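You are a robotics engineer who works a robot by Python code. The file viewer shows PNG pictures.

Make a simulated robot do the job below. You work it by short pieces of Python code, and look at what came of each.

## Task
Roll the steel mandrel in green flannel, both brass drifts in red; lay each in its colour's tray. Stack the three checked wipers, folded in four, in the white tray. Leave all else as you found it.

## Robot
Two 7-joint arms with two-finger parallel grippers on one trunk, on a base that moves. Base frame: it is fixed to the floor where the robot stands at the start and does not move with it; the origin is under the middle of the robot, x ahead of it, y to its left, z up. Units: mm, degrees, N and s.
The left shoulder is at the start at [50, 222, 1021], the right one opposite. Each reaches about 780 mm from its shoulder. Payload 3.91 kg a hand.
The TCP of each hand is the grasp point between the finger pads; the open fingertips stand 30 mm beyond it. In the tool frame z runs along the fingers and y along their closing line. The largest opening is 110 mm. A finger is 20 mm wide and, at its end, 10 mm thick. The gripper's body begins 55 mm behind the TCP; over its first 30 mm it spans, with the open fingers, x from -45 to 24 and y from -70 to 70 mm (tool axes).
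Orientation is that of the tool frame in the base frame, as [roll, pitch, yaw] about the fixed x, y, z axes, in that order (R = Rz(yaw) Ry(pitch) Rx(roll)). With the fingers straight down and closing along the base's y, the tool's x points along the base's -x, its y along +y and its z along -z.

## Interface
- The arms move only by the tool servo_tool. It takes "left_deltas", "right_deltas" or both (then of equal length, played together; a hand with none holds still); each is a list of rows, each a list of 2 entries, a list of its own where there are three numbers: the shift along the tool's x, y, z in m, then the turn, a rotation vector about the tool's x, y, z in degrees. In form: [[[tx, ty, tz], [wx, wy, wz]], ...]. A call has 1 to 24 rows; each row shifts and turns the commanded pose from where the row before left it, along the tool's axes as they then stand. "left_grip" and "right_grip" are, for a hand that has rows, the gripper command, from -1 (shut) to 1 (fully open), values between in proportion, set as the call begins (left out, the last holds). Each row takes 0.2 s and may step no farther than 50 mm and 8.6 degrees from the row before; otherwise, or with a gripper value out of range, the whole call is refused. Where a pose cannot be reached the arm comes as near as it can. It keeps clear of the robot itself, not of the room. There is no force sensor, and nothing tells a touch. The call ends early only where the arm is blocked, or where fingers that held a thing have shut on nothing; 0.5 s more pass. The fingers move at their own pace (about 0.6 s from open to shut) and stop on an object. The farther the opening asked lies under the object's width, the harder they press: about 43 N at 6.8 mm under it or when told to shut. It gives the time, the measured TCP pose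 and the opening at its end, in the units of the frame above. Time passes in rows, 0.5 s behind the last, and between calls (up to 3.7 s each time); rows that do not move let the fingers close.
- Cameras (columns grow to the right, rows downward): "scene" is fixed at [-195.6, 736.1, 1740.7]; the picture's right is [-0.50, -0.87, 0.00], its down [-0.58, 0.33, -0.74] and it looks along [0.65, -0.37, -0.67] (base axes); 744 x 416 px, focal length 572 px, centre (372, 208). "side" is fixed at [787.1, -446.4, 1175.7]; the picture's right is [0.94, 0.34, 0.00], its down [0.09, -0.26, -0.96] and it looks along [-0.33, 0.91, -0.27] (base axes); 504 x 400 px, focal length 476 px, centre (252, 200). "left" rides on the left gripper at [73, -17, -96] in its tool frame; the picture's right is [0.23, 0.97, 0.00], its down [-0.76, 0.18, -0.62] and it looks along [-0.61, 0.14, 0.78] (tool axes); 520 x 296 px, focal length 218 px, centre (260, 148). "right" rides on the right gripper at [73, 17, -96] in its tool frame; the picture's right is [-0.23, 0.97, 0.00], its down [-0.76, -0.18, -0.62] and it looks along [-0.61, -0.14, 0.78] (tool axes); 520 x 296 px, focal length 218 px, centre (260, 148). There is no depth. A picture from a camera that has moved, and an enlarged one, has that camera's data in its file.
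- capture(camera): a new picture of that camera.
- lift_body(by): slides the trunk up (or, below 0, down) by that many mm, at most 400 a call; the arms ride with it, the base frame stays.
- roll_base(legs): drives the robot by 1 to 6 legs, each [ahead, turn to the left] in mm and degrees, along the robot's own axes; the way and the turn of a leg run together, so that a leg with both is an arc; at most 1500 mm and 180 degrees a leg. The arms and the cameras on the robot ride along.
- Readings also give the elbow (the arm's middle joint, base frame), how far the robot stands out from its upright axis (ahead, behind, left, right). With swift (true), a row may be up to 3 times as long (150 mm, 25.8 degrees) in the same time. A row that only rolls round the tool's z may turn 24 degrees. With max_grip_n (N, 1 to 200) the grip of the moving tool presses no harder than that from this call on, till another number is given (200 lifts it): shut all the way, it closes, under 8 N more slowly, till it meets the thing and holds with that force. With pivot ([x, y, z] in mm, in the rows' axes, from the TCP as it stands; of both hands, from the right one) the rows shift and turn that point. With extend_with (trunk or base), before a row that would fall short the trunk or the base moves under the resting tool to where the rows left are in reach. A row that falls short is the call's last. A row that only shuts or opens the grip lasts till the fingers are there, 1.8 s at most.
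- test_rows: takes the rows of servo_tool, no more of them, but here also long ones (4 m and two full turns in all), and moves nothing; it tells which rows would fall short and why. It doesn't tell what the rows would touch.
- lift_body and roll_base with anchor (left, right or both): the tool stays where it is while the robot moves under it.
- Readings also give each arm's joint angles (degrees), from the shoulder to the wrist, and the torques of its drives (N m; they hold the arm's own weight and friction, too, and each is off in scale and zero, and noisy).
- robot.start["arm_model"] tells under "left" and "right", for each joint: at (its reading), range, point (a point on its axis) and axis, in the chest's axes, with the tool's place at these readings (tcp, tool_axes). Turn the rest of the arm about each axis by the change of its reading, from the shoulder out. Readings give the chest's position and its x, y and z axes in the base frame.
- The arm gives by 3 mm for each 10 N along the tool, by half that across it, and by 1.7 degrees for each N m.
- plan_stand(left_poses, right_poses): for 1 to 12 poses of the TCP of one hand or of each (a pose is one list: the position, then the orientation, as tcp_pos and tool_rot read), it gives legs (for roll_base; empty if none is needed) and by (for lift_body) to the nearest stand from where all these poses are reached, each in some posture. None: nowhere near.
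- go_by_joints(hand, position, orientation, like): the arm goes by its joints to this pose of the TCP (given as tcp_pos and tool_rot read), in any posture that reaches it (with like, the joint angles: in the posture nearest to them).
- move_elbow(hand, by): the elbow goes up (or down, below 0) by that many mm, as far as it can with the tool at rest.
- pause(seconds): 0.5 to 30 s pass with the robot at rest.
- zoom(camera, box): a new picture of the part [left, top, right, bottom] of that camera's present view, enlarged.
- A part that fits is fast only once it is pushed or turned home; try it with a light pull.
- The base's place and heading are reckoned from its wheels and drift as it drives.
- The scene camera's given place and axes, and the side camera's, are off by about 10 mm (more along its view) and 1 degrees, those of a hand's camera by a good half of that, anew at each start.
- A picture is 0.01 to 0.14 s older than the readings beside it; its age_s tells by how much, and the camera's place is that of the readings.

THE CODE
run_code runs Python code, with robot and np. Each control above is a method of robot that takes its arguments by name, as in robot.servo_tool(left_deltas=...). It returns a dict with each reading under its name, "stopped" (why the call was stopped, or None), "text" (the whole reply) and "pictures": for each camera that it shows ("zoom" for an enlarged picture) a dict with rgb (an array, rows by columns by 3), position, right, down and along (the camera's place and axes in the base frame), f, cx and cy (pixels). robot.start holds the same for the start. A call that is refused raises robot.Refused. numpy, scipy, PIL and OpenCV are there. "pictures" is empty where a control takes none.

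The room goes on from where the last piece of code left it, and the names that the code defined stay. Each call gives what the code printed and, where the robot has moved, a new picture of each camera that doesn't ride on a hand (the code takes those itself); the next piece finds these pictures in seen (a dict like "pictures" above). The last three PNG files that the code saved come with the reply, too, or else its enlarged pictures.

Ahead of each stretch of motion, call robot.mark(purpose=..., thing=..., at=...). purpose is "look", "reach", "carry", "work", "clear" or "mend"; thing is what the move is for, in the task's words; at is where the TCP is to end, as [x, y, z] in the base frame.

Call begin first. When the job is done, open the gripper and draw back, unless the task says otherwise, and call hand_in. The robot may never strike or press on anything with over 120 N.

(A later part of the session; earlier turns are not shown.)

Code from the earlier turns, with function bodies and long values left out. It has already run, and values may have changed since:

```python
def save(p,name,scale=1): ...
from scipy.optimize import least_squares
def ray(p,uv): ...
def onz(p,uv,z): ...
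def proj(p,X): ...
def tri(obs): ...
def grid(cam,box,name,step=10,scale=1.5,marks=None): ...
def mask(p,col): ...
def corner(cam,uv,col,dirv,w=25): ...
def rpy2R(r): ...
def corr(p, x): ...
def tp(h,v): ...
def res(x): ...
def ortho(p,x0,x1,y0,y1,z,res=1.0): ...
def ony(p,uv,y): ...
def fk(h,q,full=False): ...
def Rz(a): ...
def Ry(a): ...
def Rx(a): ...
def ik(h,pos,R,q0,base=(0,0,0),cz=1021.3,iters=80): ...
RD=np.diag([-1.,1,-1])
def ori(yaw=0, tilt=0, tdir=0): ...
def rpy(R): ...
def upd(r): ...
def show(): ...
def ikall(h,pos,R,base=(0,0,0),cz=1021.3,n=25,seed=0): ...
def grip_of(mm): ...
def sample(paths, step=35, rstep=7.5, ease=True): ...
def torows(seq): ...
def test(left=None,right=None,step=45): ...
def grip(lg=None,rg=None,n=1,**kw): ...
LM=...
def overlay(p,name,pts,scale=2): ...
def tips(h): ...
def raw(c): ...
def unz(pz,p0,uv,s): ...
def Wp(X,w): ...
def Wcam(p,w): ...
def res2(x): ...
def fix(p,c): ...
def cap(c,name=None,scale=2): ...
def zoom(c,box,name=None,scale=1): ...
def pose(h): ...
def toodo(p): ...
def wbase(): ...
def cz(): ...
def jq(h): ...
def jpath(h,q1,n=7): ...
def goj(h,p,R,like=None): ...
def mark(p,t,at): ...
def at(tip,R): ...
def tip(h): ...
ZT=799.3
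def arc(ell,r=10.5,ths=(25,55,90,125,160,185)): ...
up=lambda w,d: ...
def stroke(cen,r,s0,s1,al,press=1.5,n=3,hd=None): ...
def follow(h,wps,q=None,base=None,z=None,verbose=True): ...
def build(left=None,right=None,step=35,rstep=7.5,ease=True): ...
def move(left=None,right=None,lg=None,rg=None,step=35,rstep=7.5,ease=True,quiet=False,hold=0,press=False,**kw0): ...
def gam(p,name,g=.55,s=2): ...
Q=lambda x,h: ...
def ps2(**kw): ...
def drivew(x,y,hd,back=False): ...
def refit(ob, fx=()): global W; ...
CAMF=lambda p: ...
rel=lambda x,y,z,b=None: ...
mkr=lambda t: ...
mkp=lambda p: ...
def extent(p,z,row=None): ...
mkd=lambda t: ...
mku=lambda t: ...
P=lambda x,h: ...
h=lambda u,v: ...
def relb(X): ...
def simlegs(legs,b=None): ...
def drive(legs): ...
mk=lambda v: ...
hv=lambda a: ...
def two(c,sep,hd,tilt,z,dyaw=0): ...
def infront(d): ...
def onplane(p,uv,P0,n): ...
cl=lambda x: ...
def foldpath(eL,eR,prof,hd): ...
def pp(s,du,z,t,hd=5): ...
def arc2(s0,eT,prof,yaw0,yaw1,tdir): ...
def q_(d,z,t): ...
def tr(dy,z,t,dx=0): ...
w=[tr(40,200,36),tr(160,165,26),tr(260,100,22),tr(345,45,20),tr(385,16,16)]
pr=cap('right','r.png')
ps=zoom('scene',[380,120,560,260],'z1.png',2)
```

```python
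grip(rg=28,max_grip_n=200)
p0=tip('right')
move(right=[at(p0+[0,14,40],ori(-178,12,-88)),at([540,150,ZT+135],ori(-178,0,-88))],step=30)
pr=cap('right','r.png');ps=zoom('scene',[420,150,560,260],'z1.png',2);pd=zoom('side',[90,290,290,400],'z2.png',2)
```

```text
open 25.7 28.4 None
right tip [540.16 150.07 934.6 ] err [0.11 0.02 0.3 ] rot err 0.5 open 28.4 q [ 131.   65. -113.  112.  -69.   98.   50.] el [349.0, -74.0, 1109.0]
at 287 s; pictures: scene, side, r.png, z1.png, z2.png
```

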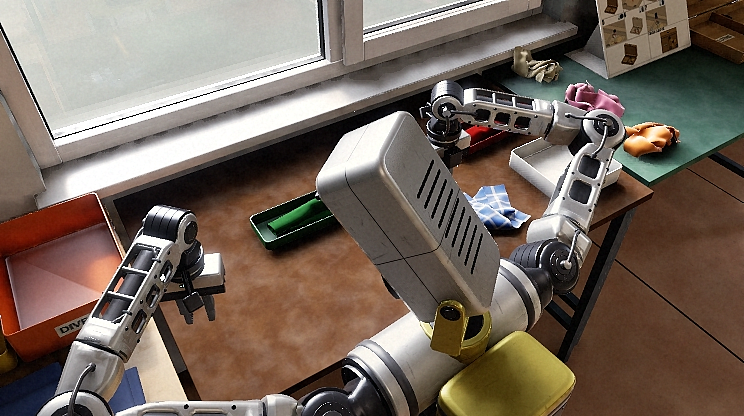

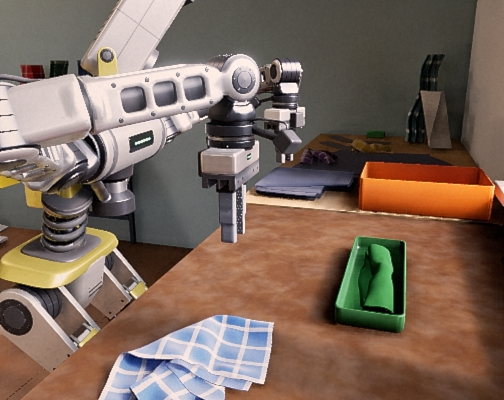

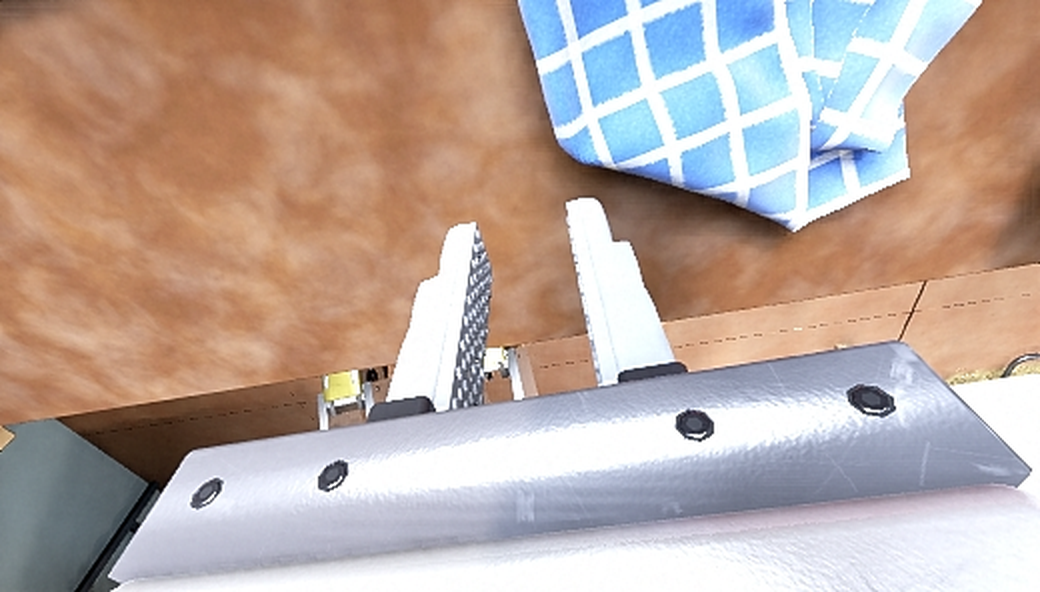

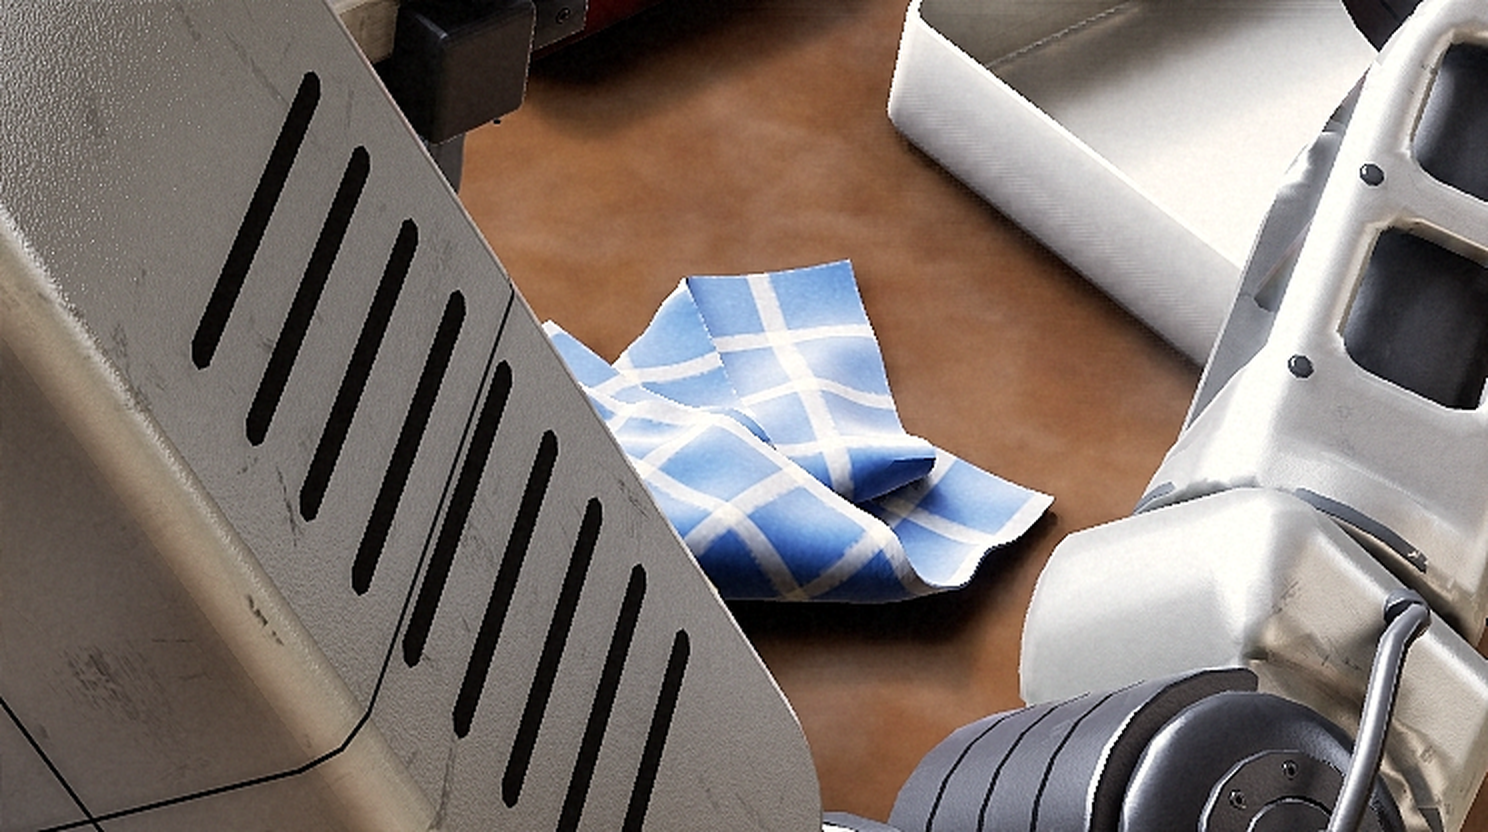

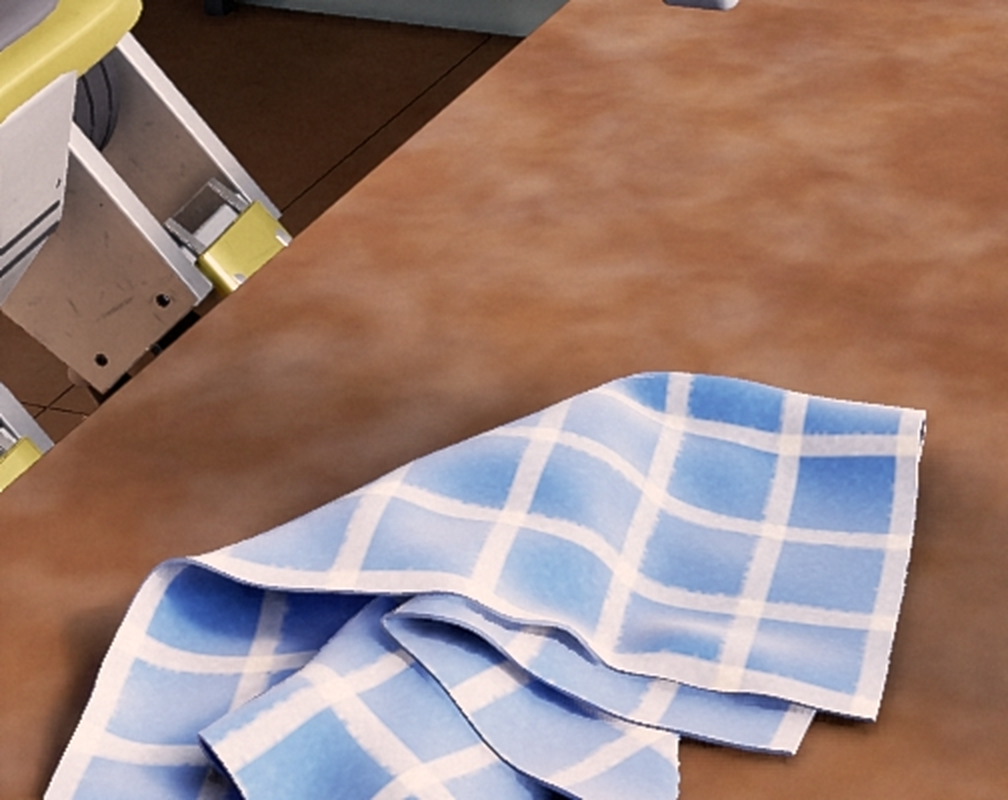

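```python
print('A',onz(ps,h(850,262),801),'B',onz(ps,h(1055,497),801),onz(pr,h(910,180),801))
def pair(c,z,sep,hd,tilt,out=0,yl=-90,yr=-270):
    # hands side by side across heading hd; tilt toward hd; out: wrists lean apart
    c=np.array([c[0],c[1],ZT+z]);v=hv(hd+90)
    T=ori(0,tilt,hd)@RD.T
    return at(c+v*sep/2,T@ori(hd+yl,out,hd-90)),at(c-v*sep/2,T@ori(hd+yr,out,hd+90))
key=[('pinch',pair((548,-112),0,108,92,3)),('lift',pair((530,-100),120,108,70,8)),('up',pair((470,-160),250,108,25,15)),('front',pair((425,-266),255,108,2,12)),('over',pair((560,-266),215,108,2,20)),('in',pair((695,-266),130,108,2,25)),('apex',pair((600,-266),100,108,2,20)),('end',pair((507,-266),12,108,2,18))]
for b,z in [((135,-70,0),1021),((135,-70,0),1100),((135,-100,0),1080),((135,-70,-8),1080)]:
    print(b,z);ql=np.array([100,20,-90,90,90,-90,60.]);qr=np.array([100,20,-100,80,-80,90,50.])
    for nm,(L,R) in key:
        ql,el,e1=ik('left',*L,ql,b,z);qr,er,e2=ik('right',*R,qr,b,z)
        print('  ',nm,ql.round(0),el,e1.round(0),qr.round(0),er,e2.round(0))
```

```text
A [ 597.02 -103.31  801.  ] B [475.34 -85.65 801.  ] [458.91 -83.27 801.  ]
(135, -70, 0) 1021
   pinch [ 93.   6. -93.  98.  93. -90.  94.] 0.0 [ 483.  163. 1035.] [ 96.  20. -98.  87. -83.  81.  64.] 0.2 [ 470. -377. 1047.]
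   lift [ 108.    9.  -85.  101.  106. -101.   73.] 0.0 [ 468.  177. 1112.] [108.  26. -92.  94. -73.  87.  88.] 0.0 [ 447. -406. 1107.]
   up [ 124.    2.  -75.   94.  113. -110.   32.] 0.0 [ 429.  143. 1193.] [132.  46. -88. 113. -61.  96. 137.] 0.1 [ 350. -491. 1169.]
   front [ 124.  -15.  -70.   77.  108. -108.   10.] 0.2 [ 417.   59. 1184.] [144.  65. -93. 122. -55. 109. 151.] 0.0 [ 270. -553. 1137.]
   over [ 115.  -14.  -78.   66.   90. -102.   -8.] 0.0 [ 440.   61. 1145.] [128.  59. -95. 111. -77.  96. 141.] 0.0 [ 320. -537. 1123.]
   in [103. -21. -86.  40.  76. -87. -27.] 0.3 [ 448.   26. 1082.] [111.  49. -99.  93. -93.  77. 132.] 0.0 [ 382. -504. 1094.]
   apex [100. -13. -85.  69.  78. -94.  -7.] 0.0 [ 466.   66. 1073.] [ 113.   60. -101.  114.  -92.   81.  142.] 0.0 [ 339. -540. 1081.]
   end [ 91. -12. -91.  89.  74. -93.  13.] 0.1 [ 472.   72. 1027.] [ 105.   72. -106.  136. -104.   77.  154.] 0.3 [ 293. -569. 1044.]
(135, -70, 0) 1100
   pinch [ 84.   5. -99.  96.  83. -84.  93.] 0.0 [ 481.  159. 1065.] [  88.   19. -102.   85.  -90.   74.   64.] 0.1 [ 472. -371. 1084.]
   lift [ 99.   9. -91. 105.  97. -95.  76.] 0.0 [ 479.  178. 1146.] [100.  27. -95.  98. -82.  80.  90.] 0.0 [ 455. -412. 1144.]
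   up [ 115.    3.  -79.  104.  106. -104.   38.] 0.0 [ 453.  146. 1230.] [122.  50. -89. 124. -71.  89. 141.] 0.1 [ 362. -506. 1209.]
   front [ 114.  -14.  -76.   89.  102. -102.   17.] 0.1 [ 443.   64. 1222.] [132.  72. -91. 135. -64. 102. 154.] 0.0 [ 268. -569. 1174.]
   over [107. -12. -85.  75.  86. -95.  -1.] 0.0 [ 458.   71. 1188.] [118.  64. -97. 120. -87.  88. 144.] 0.0 [ 318. -551. 1167.]
   in [ 95. -19. -93.  46.  73. -81. -21.] 0.2 [ 459.   37. 1124.] [ 102.   51. -102.   96. -100.   69.  136.] 0.0 [ 384. -510. 1140.]
   apex [ 94. -12. -93.  72.  75. -86.  -3.] 0.0 [ 471.   69. 1118.] [ 102.   61. -103.  116. -102.   73.  145.] 0.0 [ 343. -544. 1129.]
   end [  85.  -13. -101.   87.   68.  -84.   15.] 0.1 [ 470.   68. 1072.] [  91.   70. -110.  133. -120.   68.  158.] 0.0 [ 304. -566. 1095.]
(135, -100, 0) 1080
   pinch [ 86.  11. -98. 102.  85. -86.  93.] 0.0 [ 480.  160. 1058.] [  89.   14. -101.   82.  -88.   76.   66.] 0.0 [ 478. -377. 1073.]
   lift [102.  15. -90. 109.  99. -97.  74.] 0.0 [ 472.  179. 1139.] [102.  22. -94.  94. -79.  82.  92.] 0.0 [ 463. -415. 1136.]
   up [ 118.    8.  -78.  107.  109. -105.   36.] 0.0 [ 447.  146. 1221.] [124.  43. -88. 120. -68.  89. 144.] 0.1 [ 377. -510. 1210.]
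   front [ 116.   -8.  -74.   93.  105. -103.   17.] 0.1 [ 445.   62. 1214.] [135.  64. -91. 132. -60. 100. 159.] 0.0 [ 289. -582. 1184.]
   over [109.  -6. -83.  81.  88. -98.  -1.] 0.0 [ 462.   70. 1178.] [120.  58. -96. 119. -84.  89. 149.] 0.0 [ 337. -564. 1167.]
   in [ 97. -12. -91.  55.  73. -83. -20.] 0.1 [ 470.   42. 1115.] [ 105.   47. -101.   96.  -99.   72.  140.] 0.0 [ 397. -525. 1132.]
   apex [ 95.  -6. -91.  79.  75. -89.  -3.] 0.0 [ 478.   71. 1106.] [ 105.   56. -103.  116. -100.   76.  150.] 0.0 [ 361. -559. 1123.]
   end [ 87.  -6. -98.  95.  68. -87.  16.] 0.1 [ 478.   69. 1059.] [  94.   64. -109.  135. -117.   72.  164.] 0.0 [ 332. -582. 1084.]
(135, -70, -8) 1080
   pinch [ 86.  15. -98. 104.  85. -86. 100.] 0.0 [ 513.  160. 1058.] [  89.    8. -100.   76.  -87.   77.   58.] 0.0 [ 445. -358. 1070.]
   lift [102.  18. -90. 112. 100. -97.  81.] 0.0 [ 506.  176. 1138.] [101.  16. -93.  89. -79.  82.  84.] 0.0 [ 429. -399. 1134.]
   up [ 118.   10.  -79.  108.  110. -106.   43.] 0.0 [ 478.  139. 1223.] [121.  39. -88. 116. -69.  88. 136.] 0.1 [ 335. -496. 1208.]
   front [ 116.   -6.  -75.   92.  105. -104.   22.] 0.1 [ 467.   55. 1213.] [130.  60. -91. 127. -63.  98. 149.] 0.0 [ 243. -561. 1186.]
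   over [109.  -3. -84.  82.  88. -99.   4.] 0.0 [ 488.   71. 1178.] [117.  51. -95. 112. -84.  86. 141.] 0.0 [ 302. -539. 1171.]
   in [ 97.  -5. -91.  60.  73. -86. -14.] 0.1 [ 498.   55. 1115.] [102.  37. -99.  87. -96.  70. 131.] 0.0 [ 371. -494. 1130.]
   apex [ 95.  -2. -91.  81.  75. -91.   2.] 0.0 [ 504.   74. 1105.] [ 103.   48. -101.  108.  -98.   73.  142.] 0.0 [ 330. -533. 1124.]
   end [ 86.  -3. -98.  95.  68. -89.  20.] 0.1 [ 502.   65. 1057.] [  94.   58. -108.  128. -114.   69.  155.] 0.2 [ 292. -561. 1085.]
at 287 s; pictures: none, as the robot has not moved
```

```python
def fakecam(tp,R):
    P=at(tp,R)[0]
    return dict(position=P+R@np.array([73,17,-96.]),right=R@np.array([-0.23,0.97,0]),down=R@np.array([-0.76,-0.18,-0.62]),along=R@np.array([-0.61,-0.14,0.78]),f=218,cx=260,cy=148)
c1=fakecam([562.2,-327.3,1004],ori(-178,45,-88));c2=fakecam([601.3,-91.3,934.6],ori(-85.5));c3_=fakecam([569.8+6,372.1+16,934.6],ori(-80.2))
for uv in [(662,232),(665,277),(730,291)]: print(onz(c1,h(*uv),0))
for uv in [(178,325),(95,345),(3,437),(45,293)]: print(onz(c2,h(*uv),0))
for uv in [(213,392),(140,400),(55,490),(78,345)]: print(onz(c3_,h(*uv),0))
```

```text
[ -644.89 -2067.34     0.  ]
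[ -960.25 -2092.2      0.  ]
[-1702.67 -3025.55     0.  ]
[-639.88 -807.2     0.  ]
[-978.22 -848.15    0.  ]
[-1764.04 -1274.64     0.  ]
[-961.68 -621.56    0.  ]
[-648.29 -778.57    0.  ]
[-951.4  -807.62    0.  ]
[-1769.15 -1443.47     0.  ]
[-984.99 -507.83    0.  ]
at 287 s; pictures: none, as the robot has not moved
```

```python
goal=np.array([138,-70,1.])
mk=lambda v:[[-125,-40],[0,v[0]],[v[1],0],[0,v[2]],[115,0]]
s=least_squares(lambda v:simlegs(mk(v))[-1]-goal,[-50,450,90]);legs=mk(s.x);print(np.array(legs),simlegs(legs))
mark('mend','blue checked wiper',[590,-95,830])
drive(legs)
ps=zoom('scene',[410,150,560,260],'z1.png',2);pl=cap('left','l.png');pr=cap('right','r.png')
show()
```

```text
[[-125.    -40.  ]
 [   0.    -55.57]
 [ 495.89    0.  ]
 [   0.     89.4 ]
 [ 115.      0.  ]] [[  9.2  423.69 -32.83]
 [  9.2  423.69 -88.4 ]
 [ 23.02 -72.01 -88.4 ]
 [ 23.02 -72.01   1.  ]
 [138.   -70.     1.  ]]
None [133.69 -61.45   1.61]
left [499.  198.2 967.7] [179.9   0.3 154.7] open 25.7 q [ 117.7   61.4  -96.   113.7  109.4 -101.2   26.3] el [309.0, 407.0, 1094.0]
right [ 519.6 -356.5  964.2] [180.    0.   -2.8] open 28.4 q [ 130.6   65.  -112.4  112.   -69.3   97.7   49.7] el [312.0, -552.0, 1109.0]
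base [129.7, -76.5, 1.9] chest [132.3, -73.4, 1021.8] t 299.5 stopped None
at 299 s; pictures: scene, side, z1.png, l.png, r.png
```

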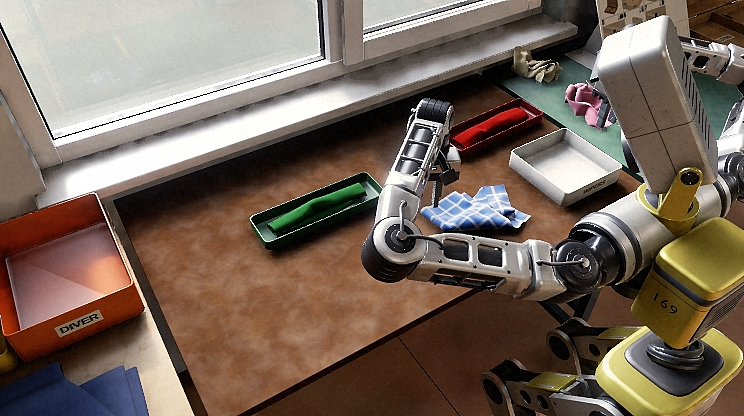

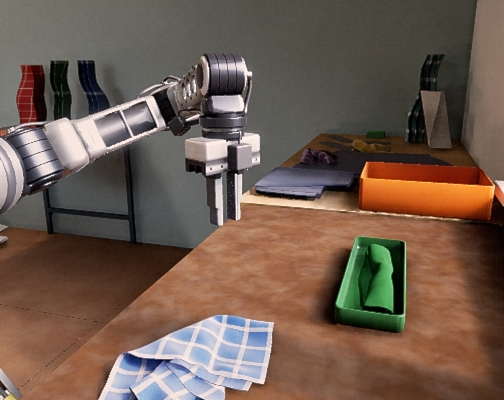

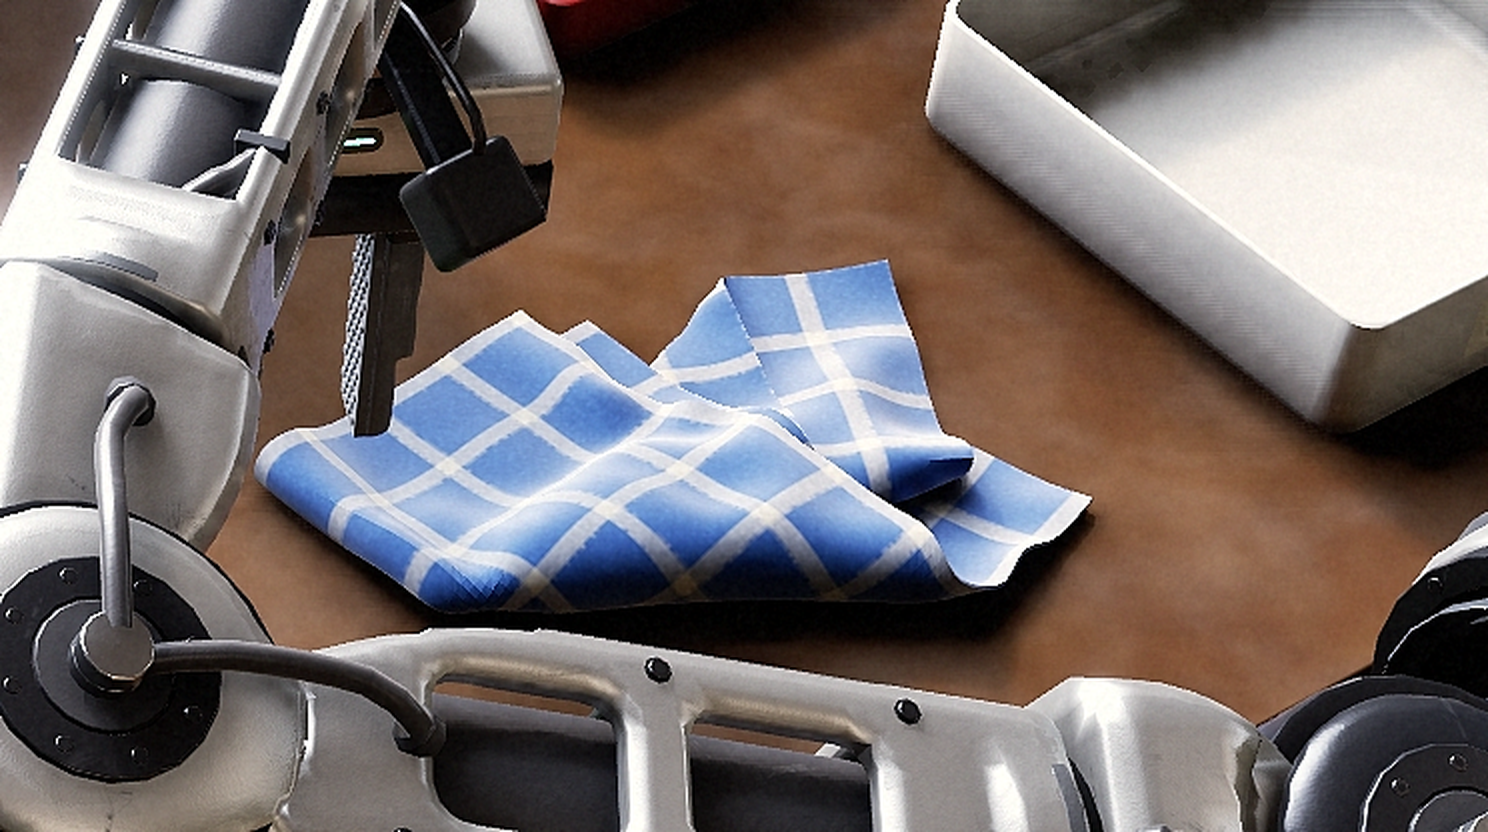

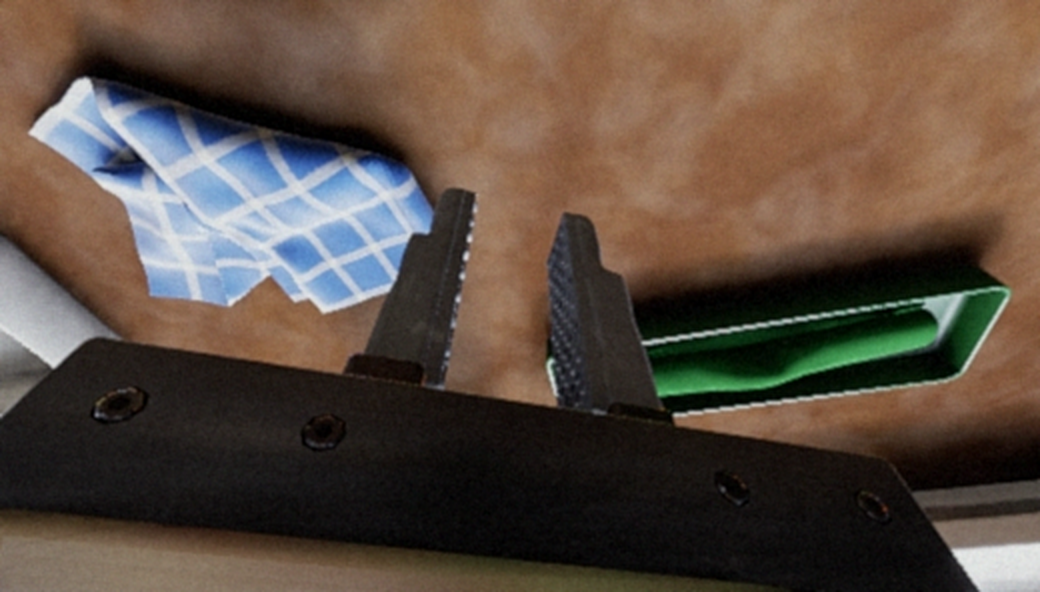

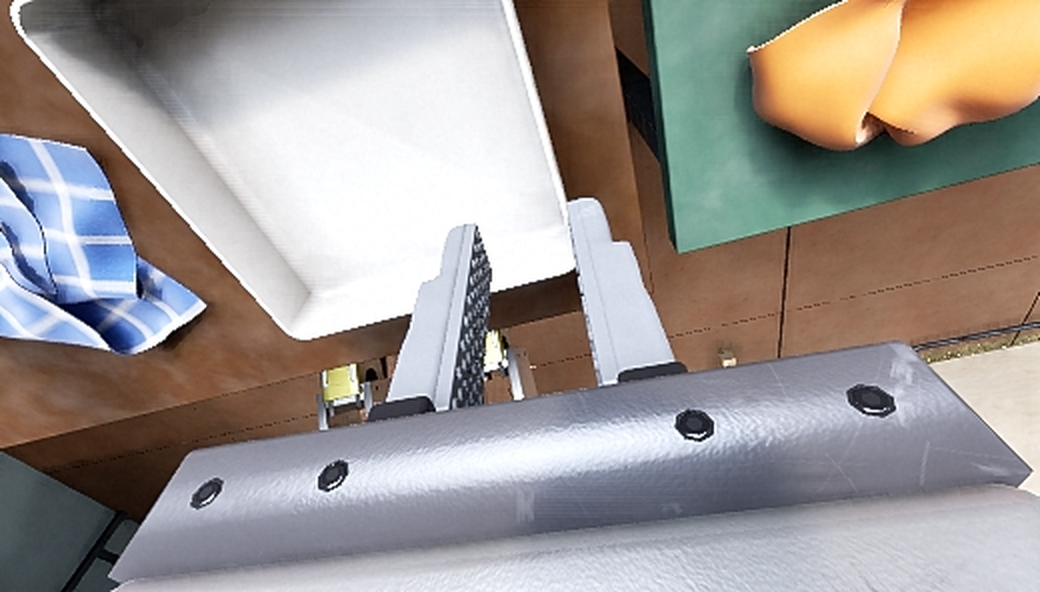

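```python
pd=zoom('side',[90,290,290,400])
Ax=onz(ps,h(888,261),801);Cx,e=tri([(ps,h(521,311)),(pd,h(877,720))]);Dx,e2=tri([(ps,h(586,321)),(pd,h(795,755))]);print(Ax,Cx,e,Dx,e2,LM['gtab'])
print('A',onz(pl,h(150,295),801),onz(pr,h(85,149),801),'C',onz(pl,h(323,313),Cx[2]),'gtab',onz(pr,h(678,252),LM['gtab'][2]))
refit([(pl,h(150,295),Ax),(pr,h(85,149),Ax),(pl,h(323,313),Cx),(pl,h(295,301),Dx),(pr,h(678,252),LM['gtab'])])
pl=cap('left');pr=cap('right')
print('A',tri([(pl,h(150,295)),(pr,h(85,149)),(ps,h(888,261))]))
print('B',tri([(pl,h(29,133)),(pr,h(207,306)),(ps,h(1092,497))]))
ortho(ps,430,650,-150,130,802,0.3).save('o1.png')
prz=zoom('right',[0,50,130,190],'r.png',2)
ortho(prz,430,650,-150,30,802,0.3).save('o2.png')
```

```text
[ 597.42 -103.64  801.  ] [636.98  19.09 802.52] [0.2, 0.2] [622.68   2.46 801.37] [0.3, 0.3] [ 422.11 -433.52  797.65]
A [577.71 -99.93 801.  ] [576.36 -92.76 801.  ] C [621.27  23.26 802.52] gtab [ 399.59 -428.52  797.65]
shift [18.47, -9.27, 0.52] res [ 1.33  0.33  2.1  -3.18 -0.19 -0.95 -0.27 -0.67 -1.36 -0.1   0.35]
A (array([ 595.05, -101.22,  803.94]), [0.3, 0.3, 0.1])
B (array([474.33, -84.  , 802.15]), [0.6, 0.5, 0.3])
at 299 s; pictures: o1.png, r.png, o2.png
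```

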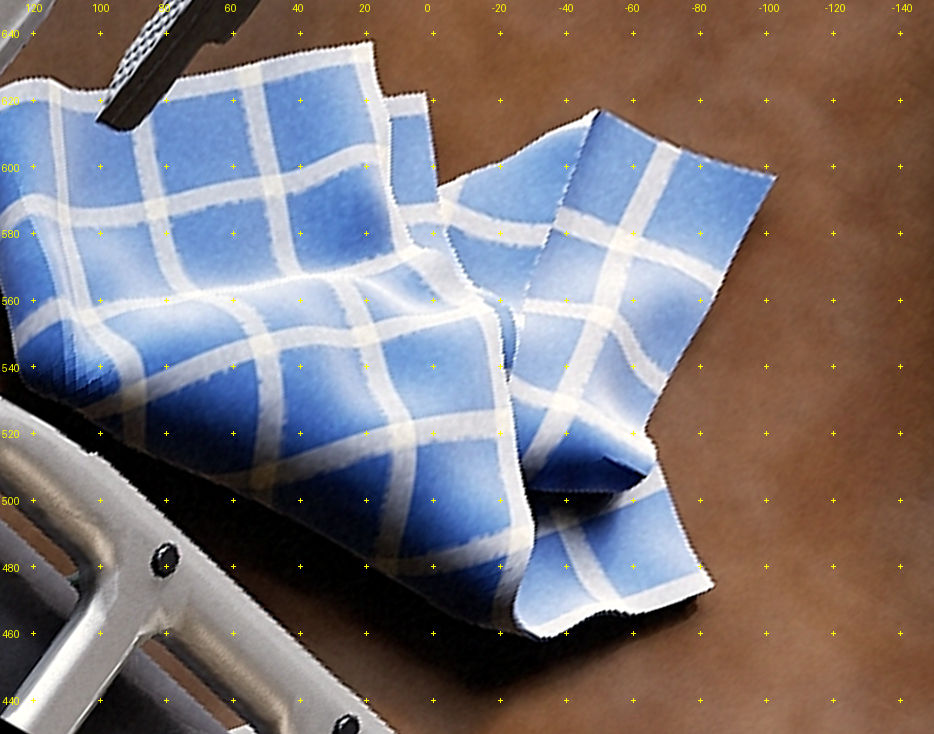

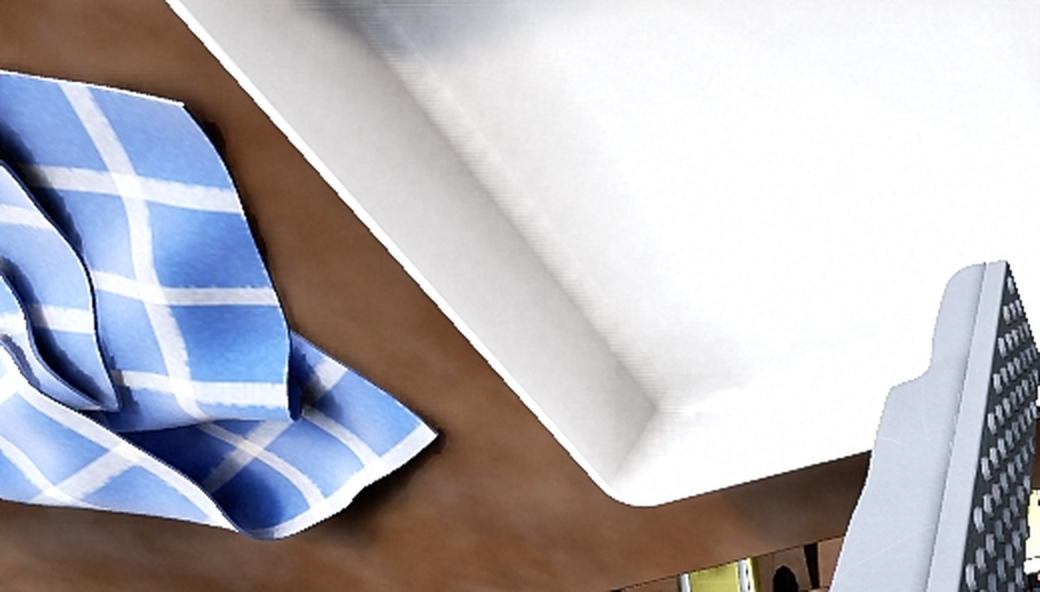

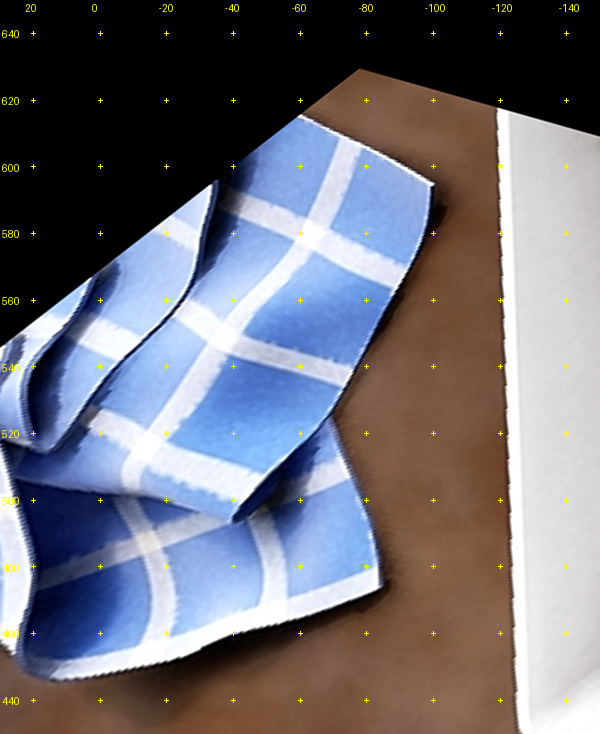

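```python
A=np.array([595.5,-101.5,ZT]);B=np.array([474.3,-84.2,ZT])
cA=A+11*hv(156)+10*hv(66);RA=ori(-24,2,66)
cB=B+11*hv(20)+10*hv(110);RB=ori(-160,2,110)
wl=[at(cA+[-10,30,95],RA),at(cA+[0,0,40],RA)]
wr=[at([470,-300,ZT+130],ori(-170)),at([430,-245,ZT+115],ori(-160))]
test(left=wl,right=wr)
mark('mend','blue checked wiper',at(cA,RA)[0])
move(left=wl,right=wr,lg=28,rg=28)
plz=zoom('left',[170,20,350,170],'l.png',1.5)
ortho(plz,530,650,-140,-30,802,0.15).save('o2.png')
```

```text
every row is in reach
left tip [590.04 -88.5  838.52] err [ 0.53 -0.73 -0.78] rot err 0.2 open 28.6 q [ 104.    5. -101.   82.  104.  -84.   49.] el [465.0, 168.0, 1090.0]
right tip [ 429.83 -245.44  914.1 ] err [-0.07 -0.4  -0.2 ] rot err 0.2 open 28.4 q [ 132.   57. -106.  137.  -60.   88.   58.] el [335.0, -527.0, 1137.0]
at 302 s; pictures: scene, side, l.png, o2.png
```

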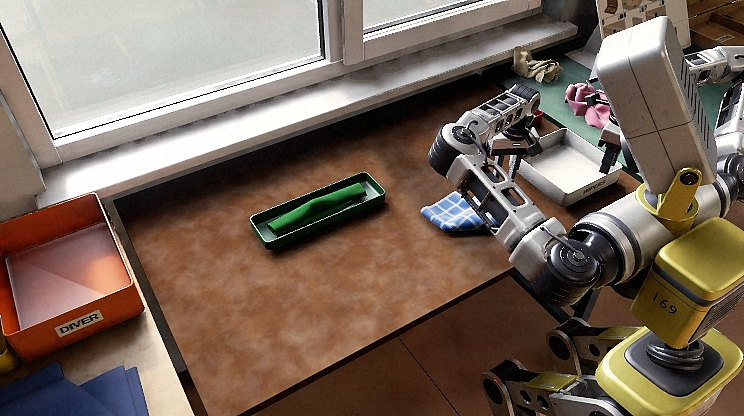

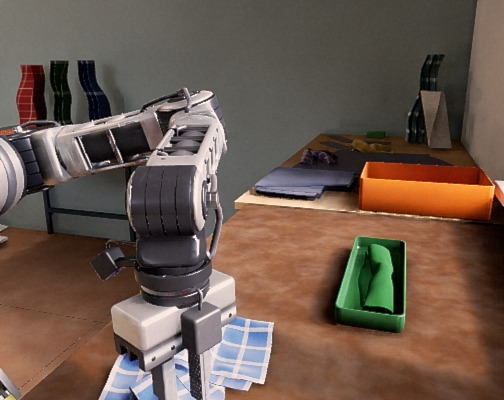

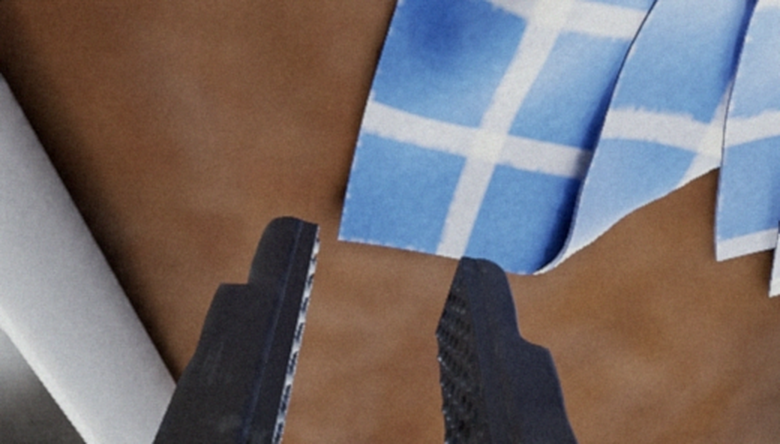

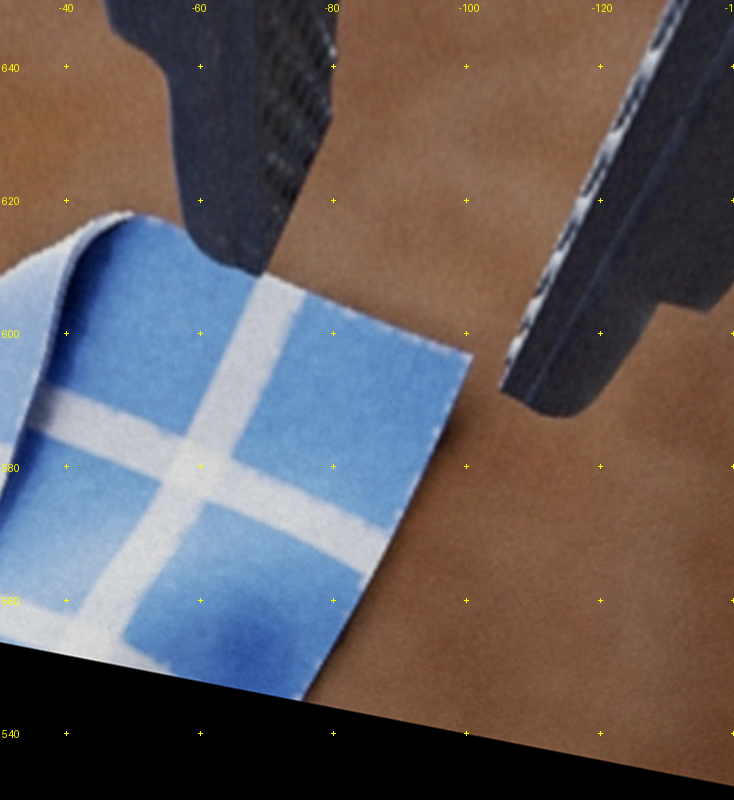

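```python
def pinch(hh,c,R,n,op=28,z=-0.8,fn=35,two=False):
    # c: centre of the open fingers on the table; n: inward; the inner finger is kept nearly still
    g='lg' if hh=='left' else 'rg'
    move(**{hh:[at(c+[0,0,8],R),at(c+[0,0,z],R)]},step=20,press=True)
    move(**{hh:[at(c+n*op*.22+[0,0,z],R)],g:0},press=True,ease=False,hold=3,max_grip_n=fn)
A=np.array([596.3,-101,ZT]);cA=A+11*hv(156)+10*hv(66)
pinch('left',cA,RA,hv(66))
plz=zoom('left',[190,50,330,160],'l.png',1.5)
```

```text
left tip [590.49 -86.61 801.01] err [0.22 0.87 2.52] rot err 0.2 open 28.8 q [ 100.    6. -103.   83.  101.  -81.   50.] el [469.0, 170.1, 1069.0]
left tip [592.59 -81.8  801.22] err [-0.3   0.05  2.72] rot err 0.2 open 2.2 q [ 100.    6. -103.   84.  100.  -81.   49.] el [469.0, 174.0, 1070.0]
at 304 s; pictures: scene, side, l.png
```

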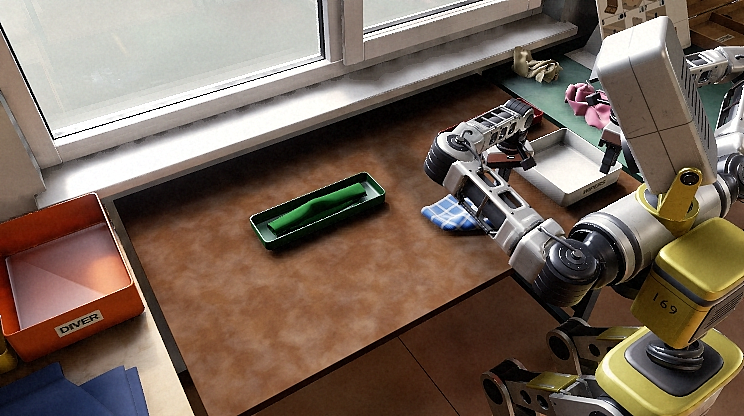

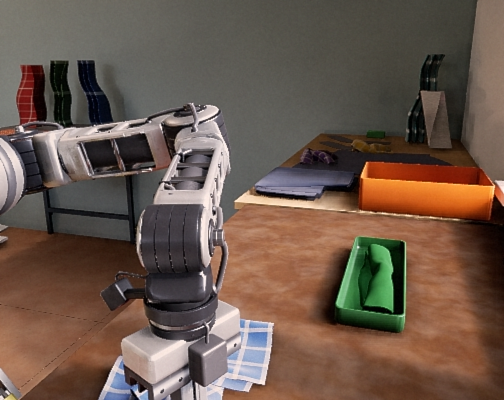

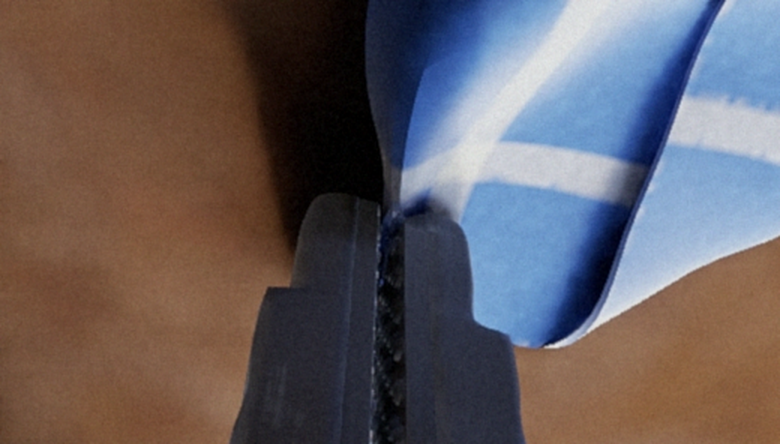

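```python
wl=[at([620,-88,ZT+35],ori(5)),at([672,-72,ZT+62],ori(65))]
wr=[at([440,-215,ZT+105],RB),at(cB+[0,-6,45],RB)]
test(left=wl,right=wr)
move(left=wl,right=wr,step=25,rstep=8.3)
prz=zoom('right',[170,20,350,170],'r.png',1.5)
ortho(prz,430,550,-130,-10,802,0.15).save('o2.png')
pd=zoom('side',[90,250,350,400],'z2.png',1.5)
```

```text
every row is in reach
left tip [671.69 -70.93 862.3 ] err [-0.24  1.1   1.  ] rot err 0.1 open 2.0 q [ 106.    0. -106.   58.  112.  -86.  118.] el [464.0, 143.0, 1097.0]
right tip [481.94 -76.9  844.32] err [0.7  0.2  0.02] rot err 0.1 open 28.4 q [ 117.   19. -108.  116.  -70.   71.   71.] el [452.0, -365.0, 1145.0]
at 307 s; pictures: scene, side, r.png, o2.png, z2.png
```

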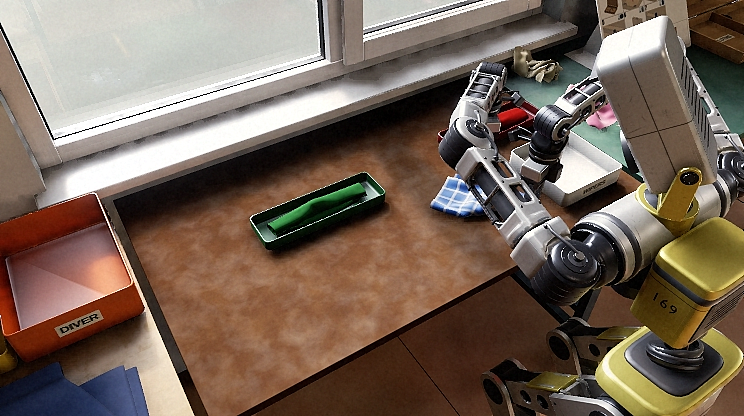

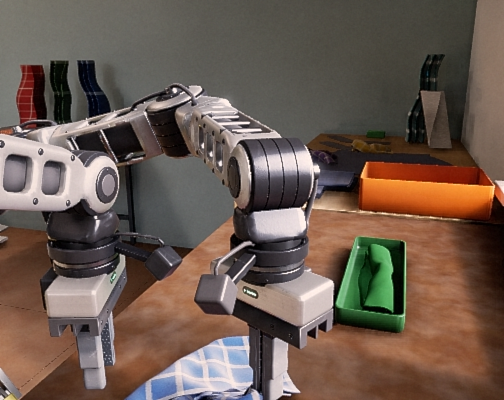

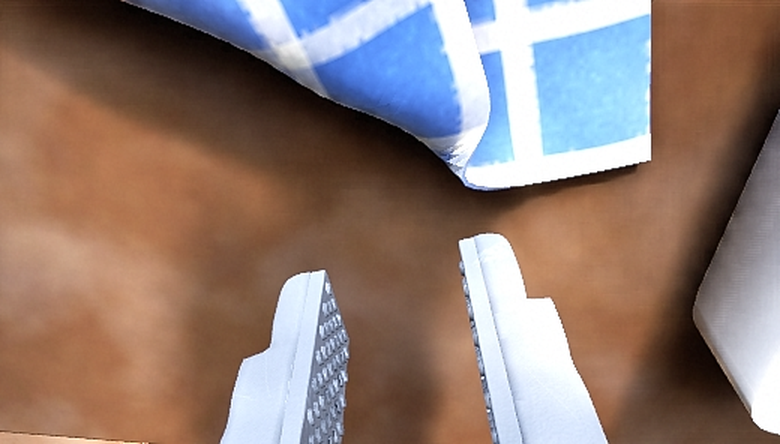

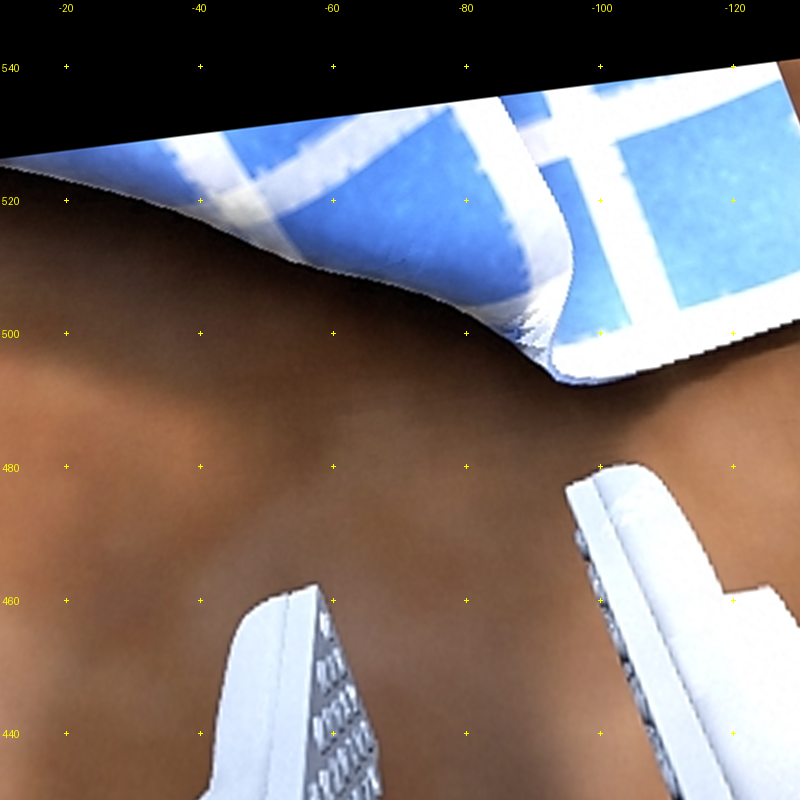

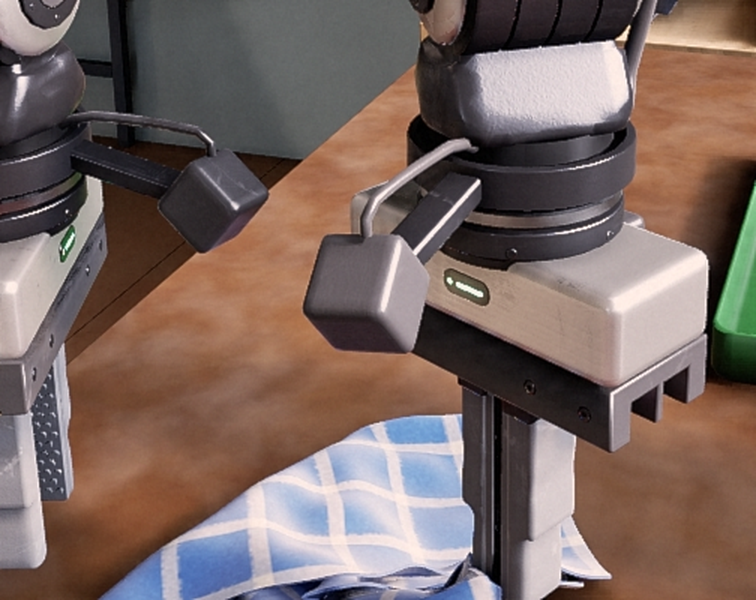

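```python
prz=zoom('right',[230,0,400,150],'r.png',1.5)
ortho(prz,470,590,-180,-60,802,0.15).save('o2.png')
ps=zoom('scene',[470,160,560,240],'z1.png',1.5)
B=onz(cap('right'),np.array([170+(651/780*2-1)*0+0,0]),802) if False else None
B=np.array([506,-139,ZT]);cB=B+11*hv(20)+10*hv(110)
test(right=[at(cB+[0,0,30],RB),at(cB,RB)])
```

```text
every row is in reach
at 307 s; pictures: scene, side, r.png, o2.png, z1.png
```

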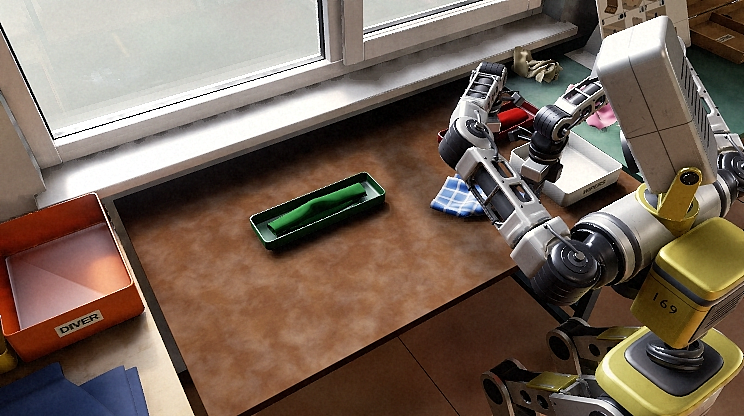

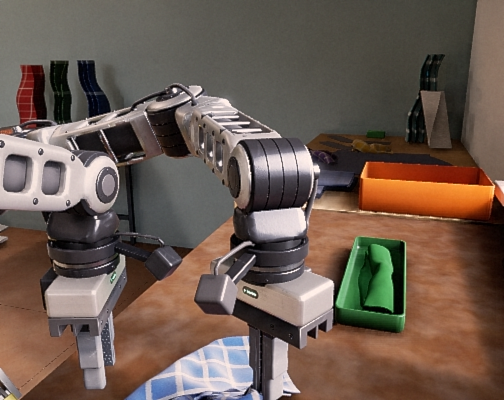

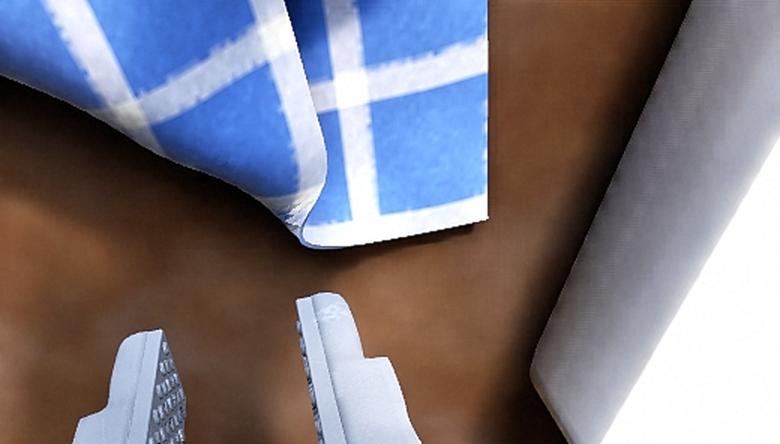

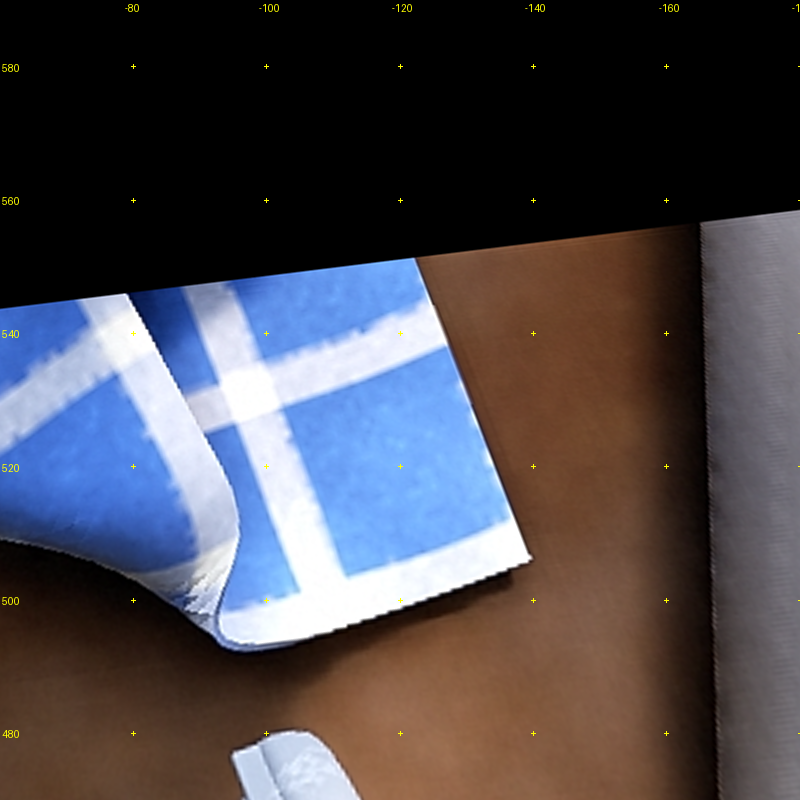

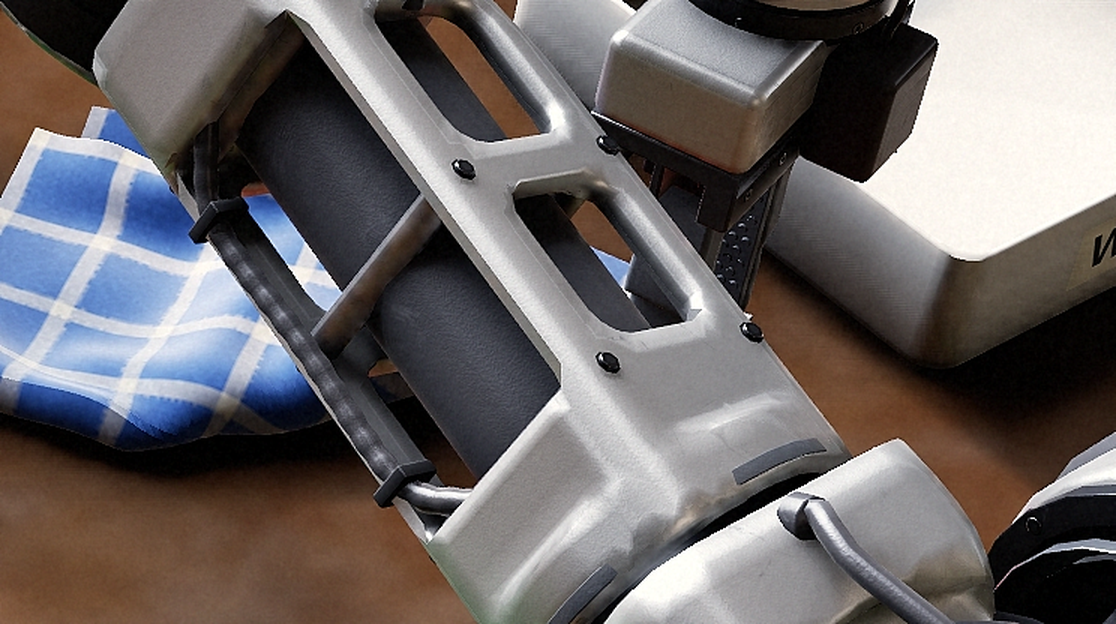

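```python
B=np.array([506,-139.5,ZT]);cB=B+11*hv(21)+10*hv(111);RB=ori(-159,2,111)
move(right=[at(cB+[-20,-3,30],RB),at(cB+[-5,-1,15],RB)],step=20,quiet=True)
pinch('right',cB,RB,hv(111))
prz=zoom('right',[190,50,330,160],'r.png',1.5)
```

```text
right tip [ 511.69 -126.1   800.82] err [-1.02  0.17  2.32] rot err 0.1 open 28.4 q [ 112.   27. -114.  116.  -77.   68.   64.] el [450.0, -405.0, 1118.0]
right tip [ 510.41 -119.82  801.32] err [-0.13  0.51  2.82] rot err 0.3 open 2.0 q [ 112.   26. -114.  116.  -77.   67.   64.] el [452.0, -400.0, 1118.0]
at 311 s; pictures: scene, side, r.png
```

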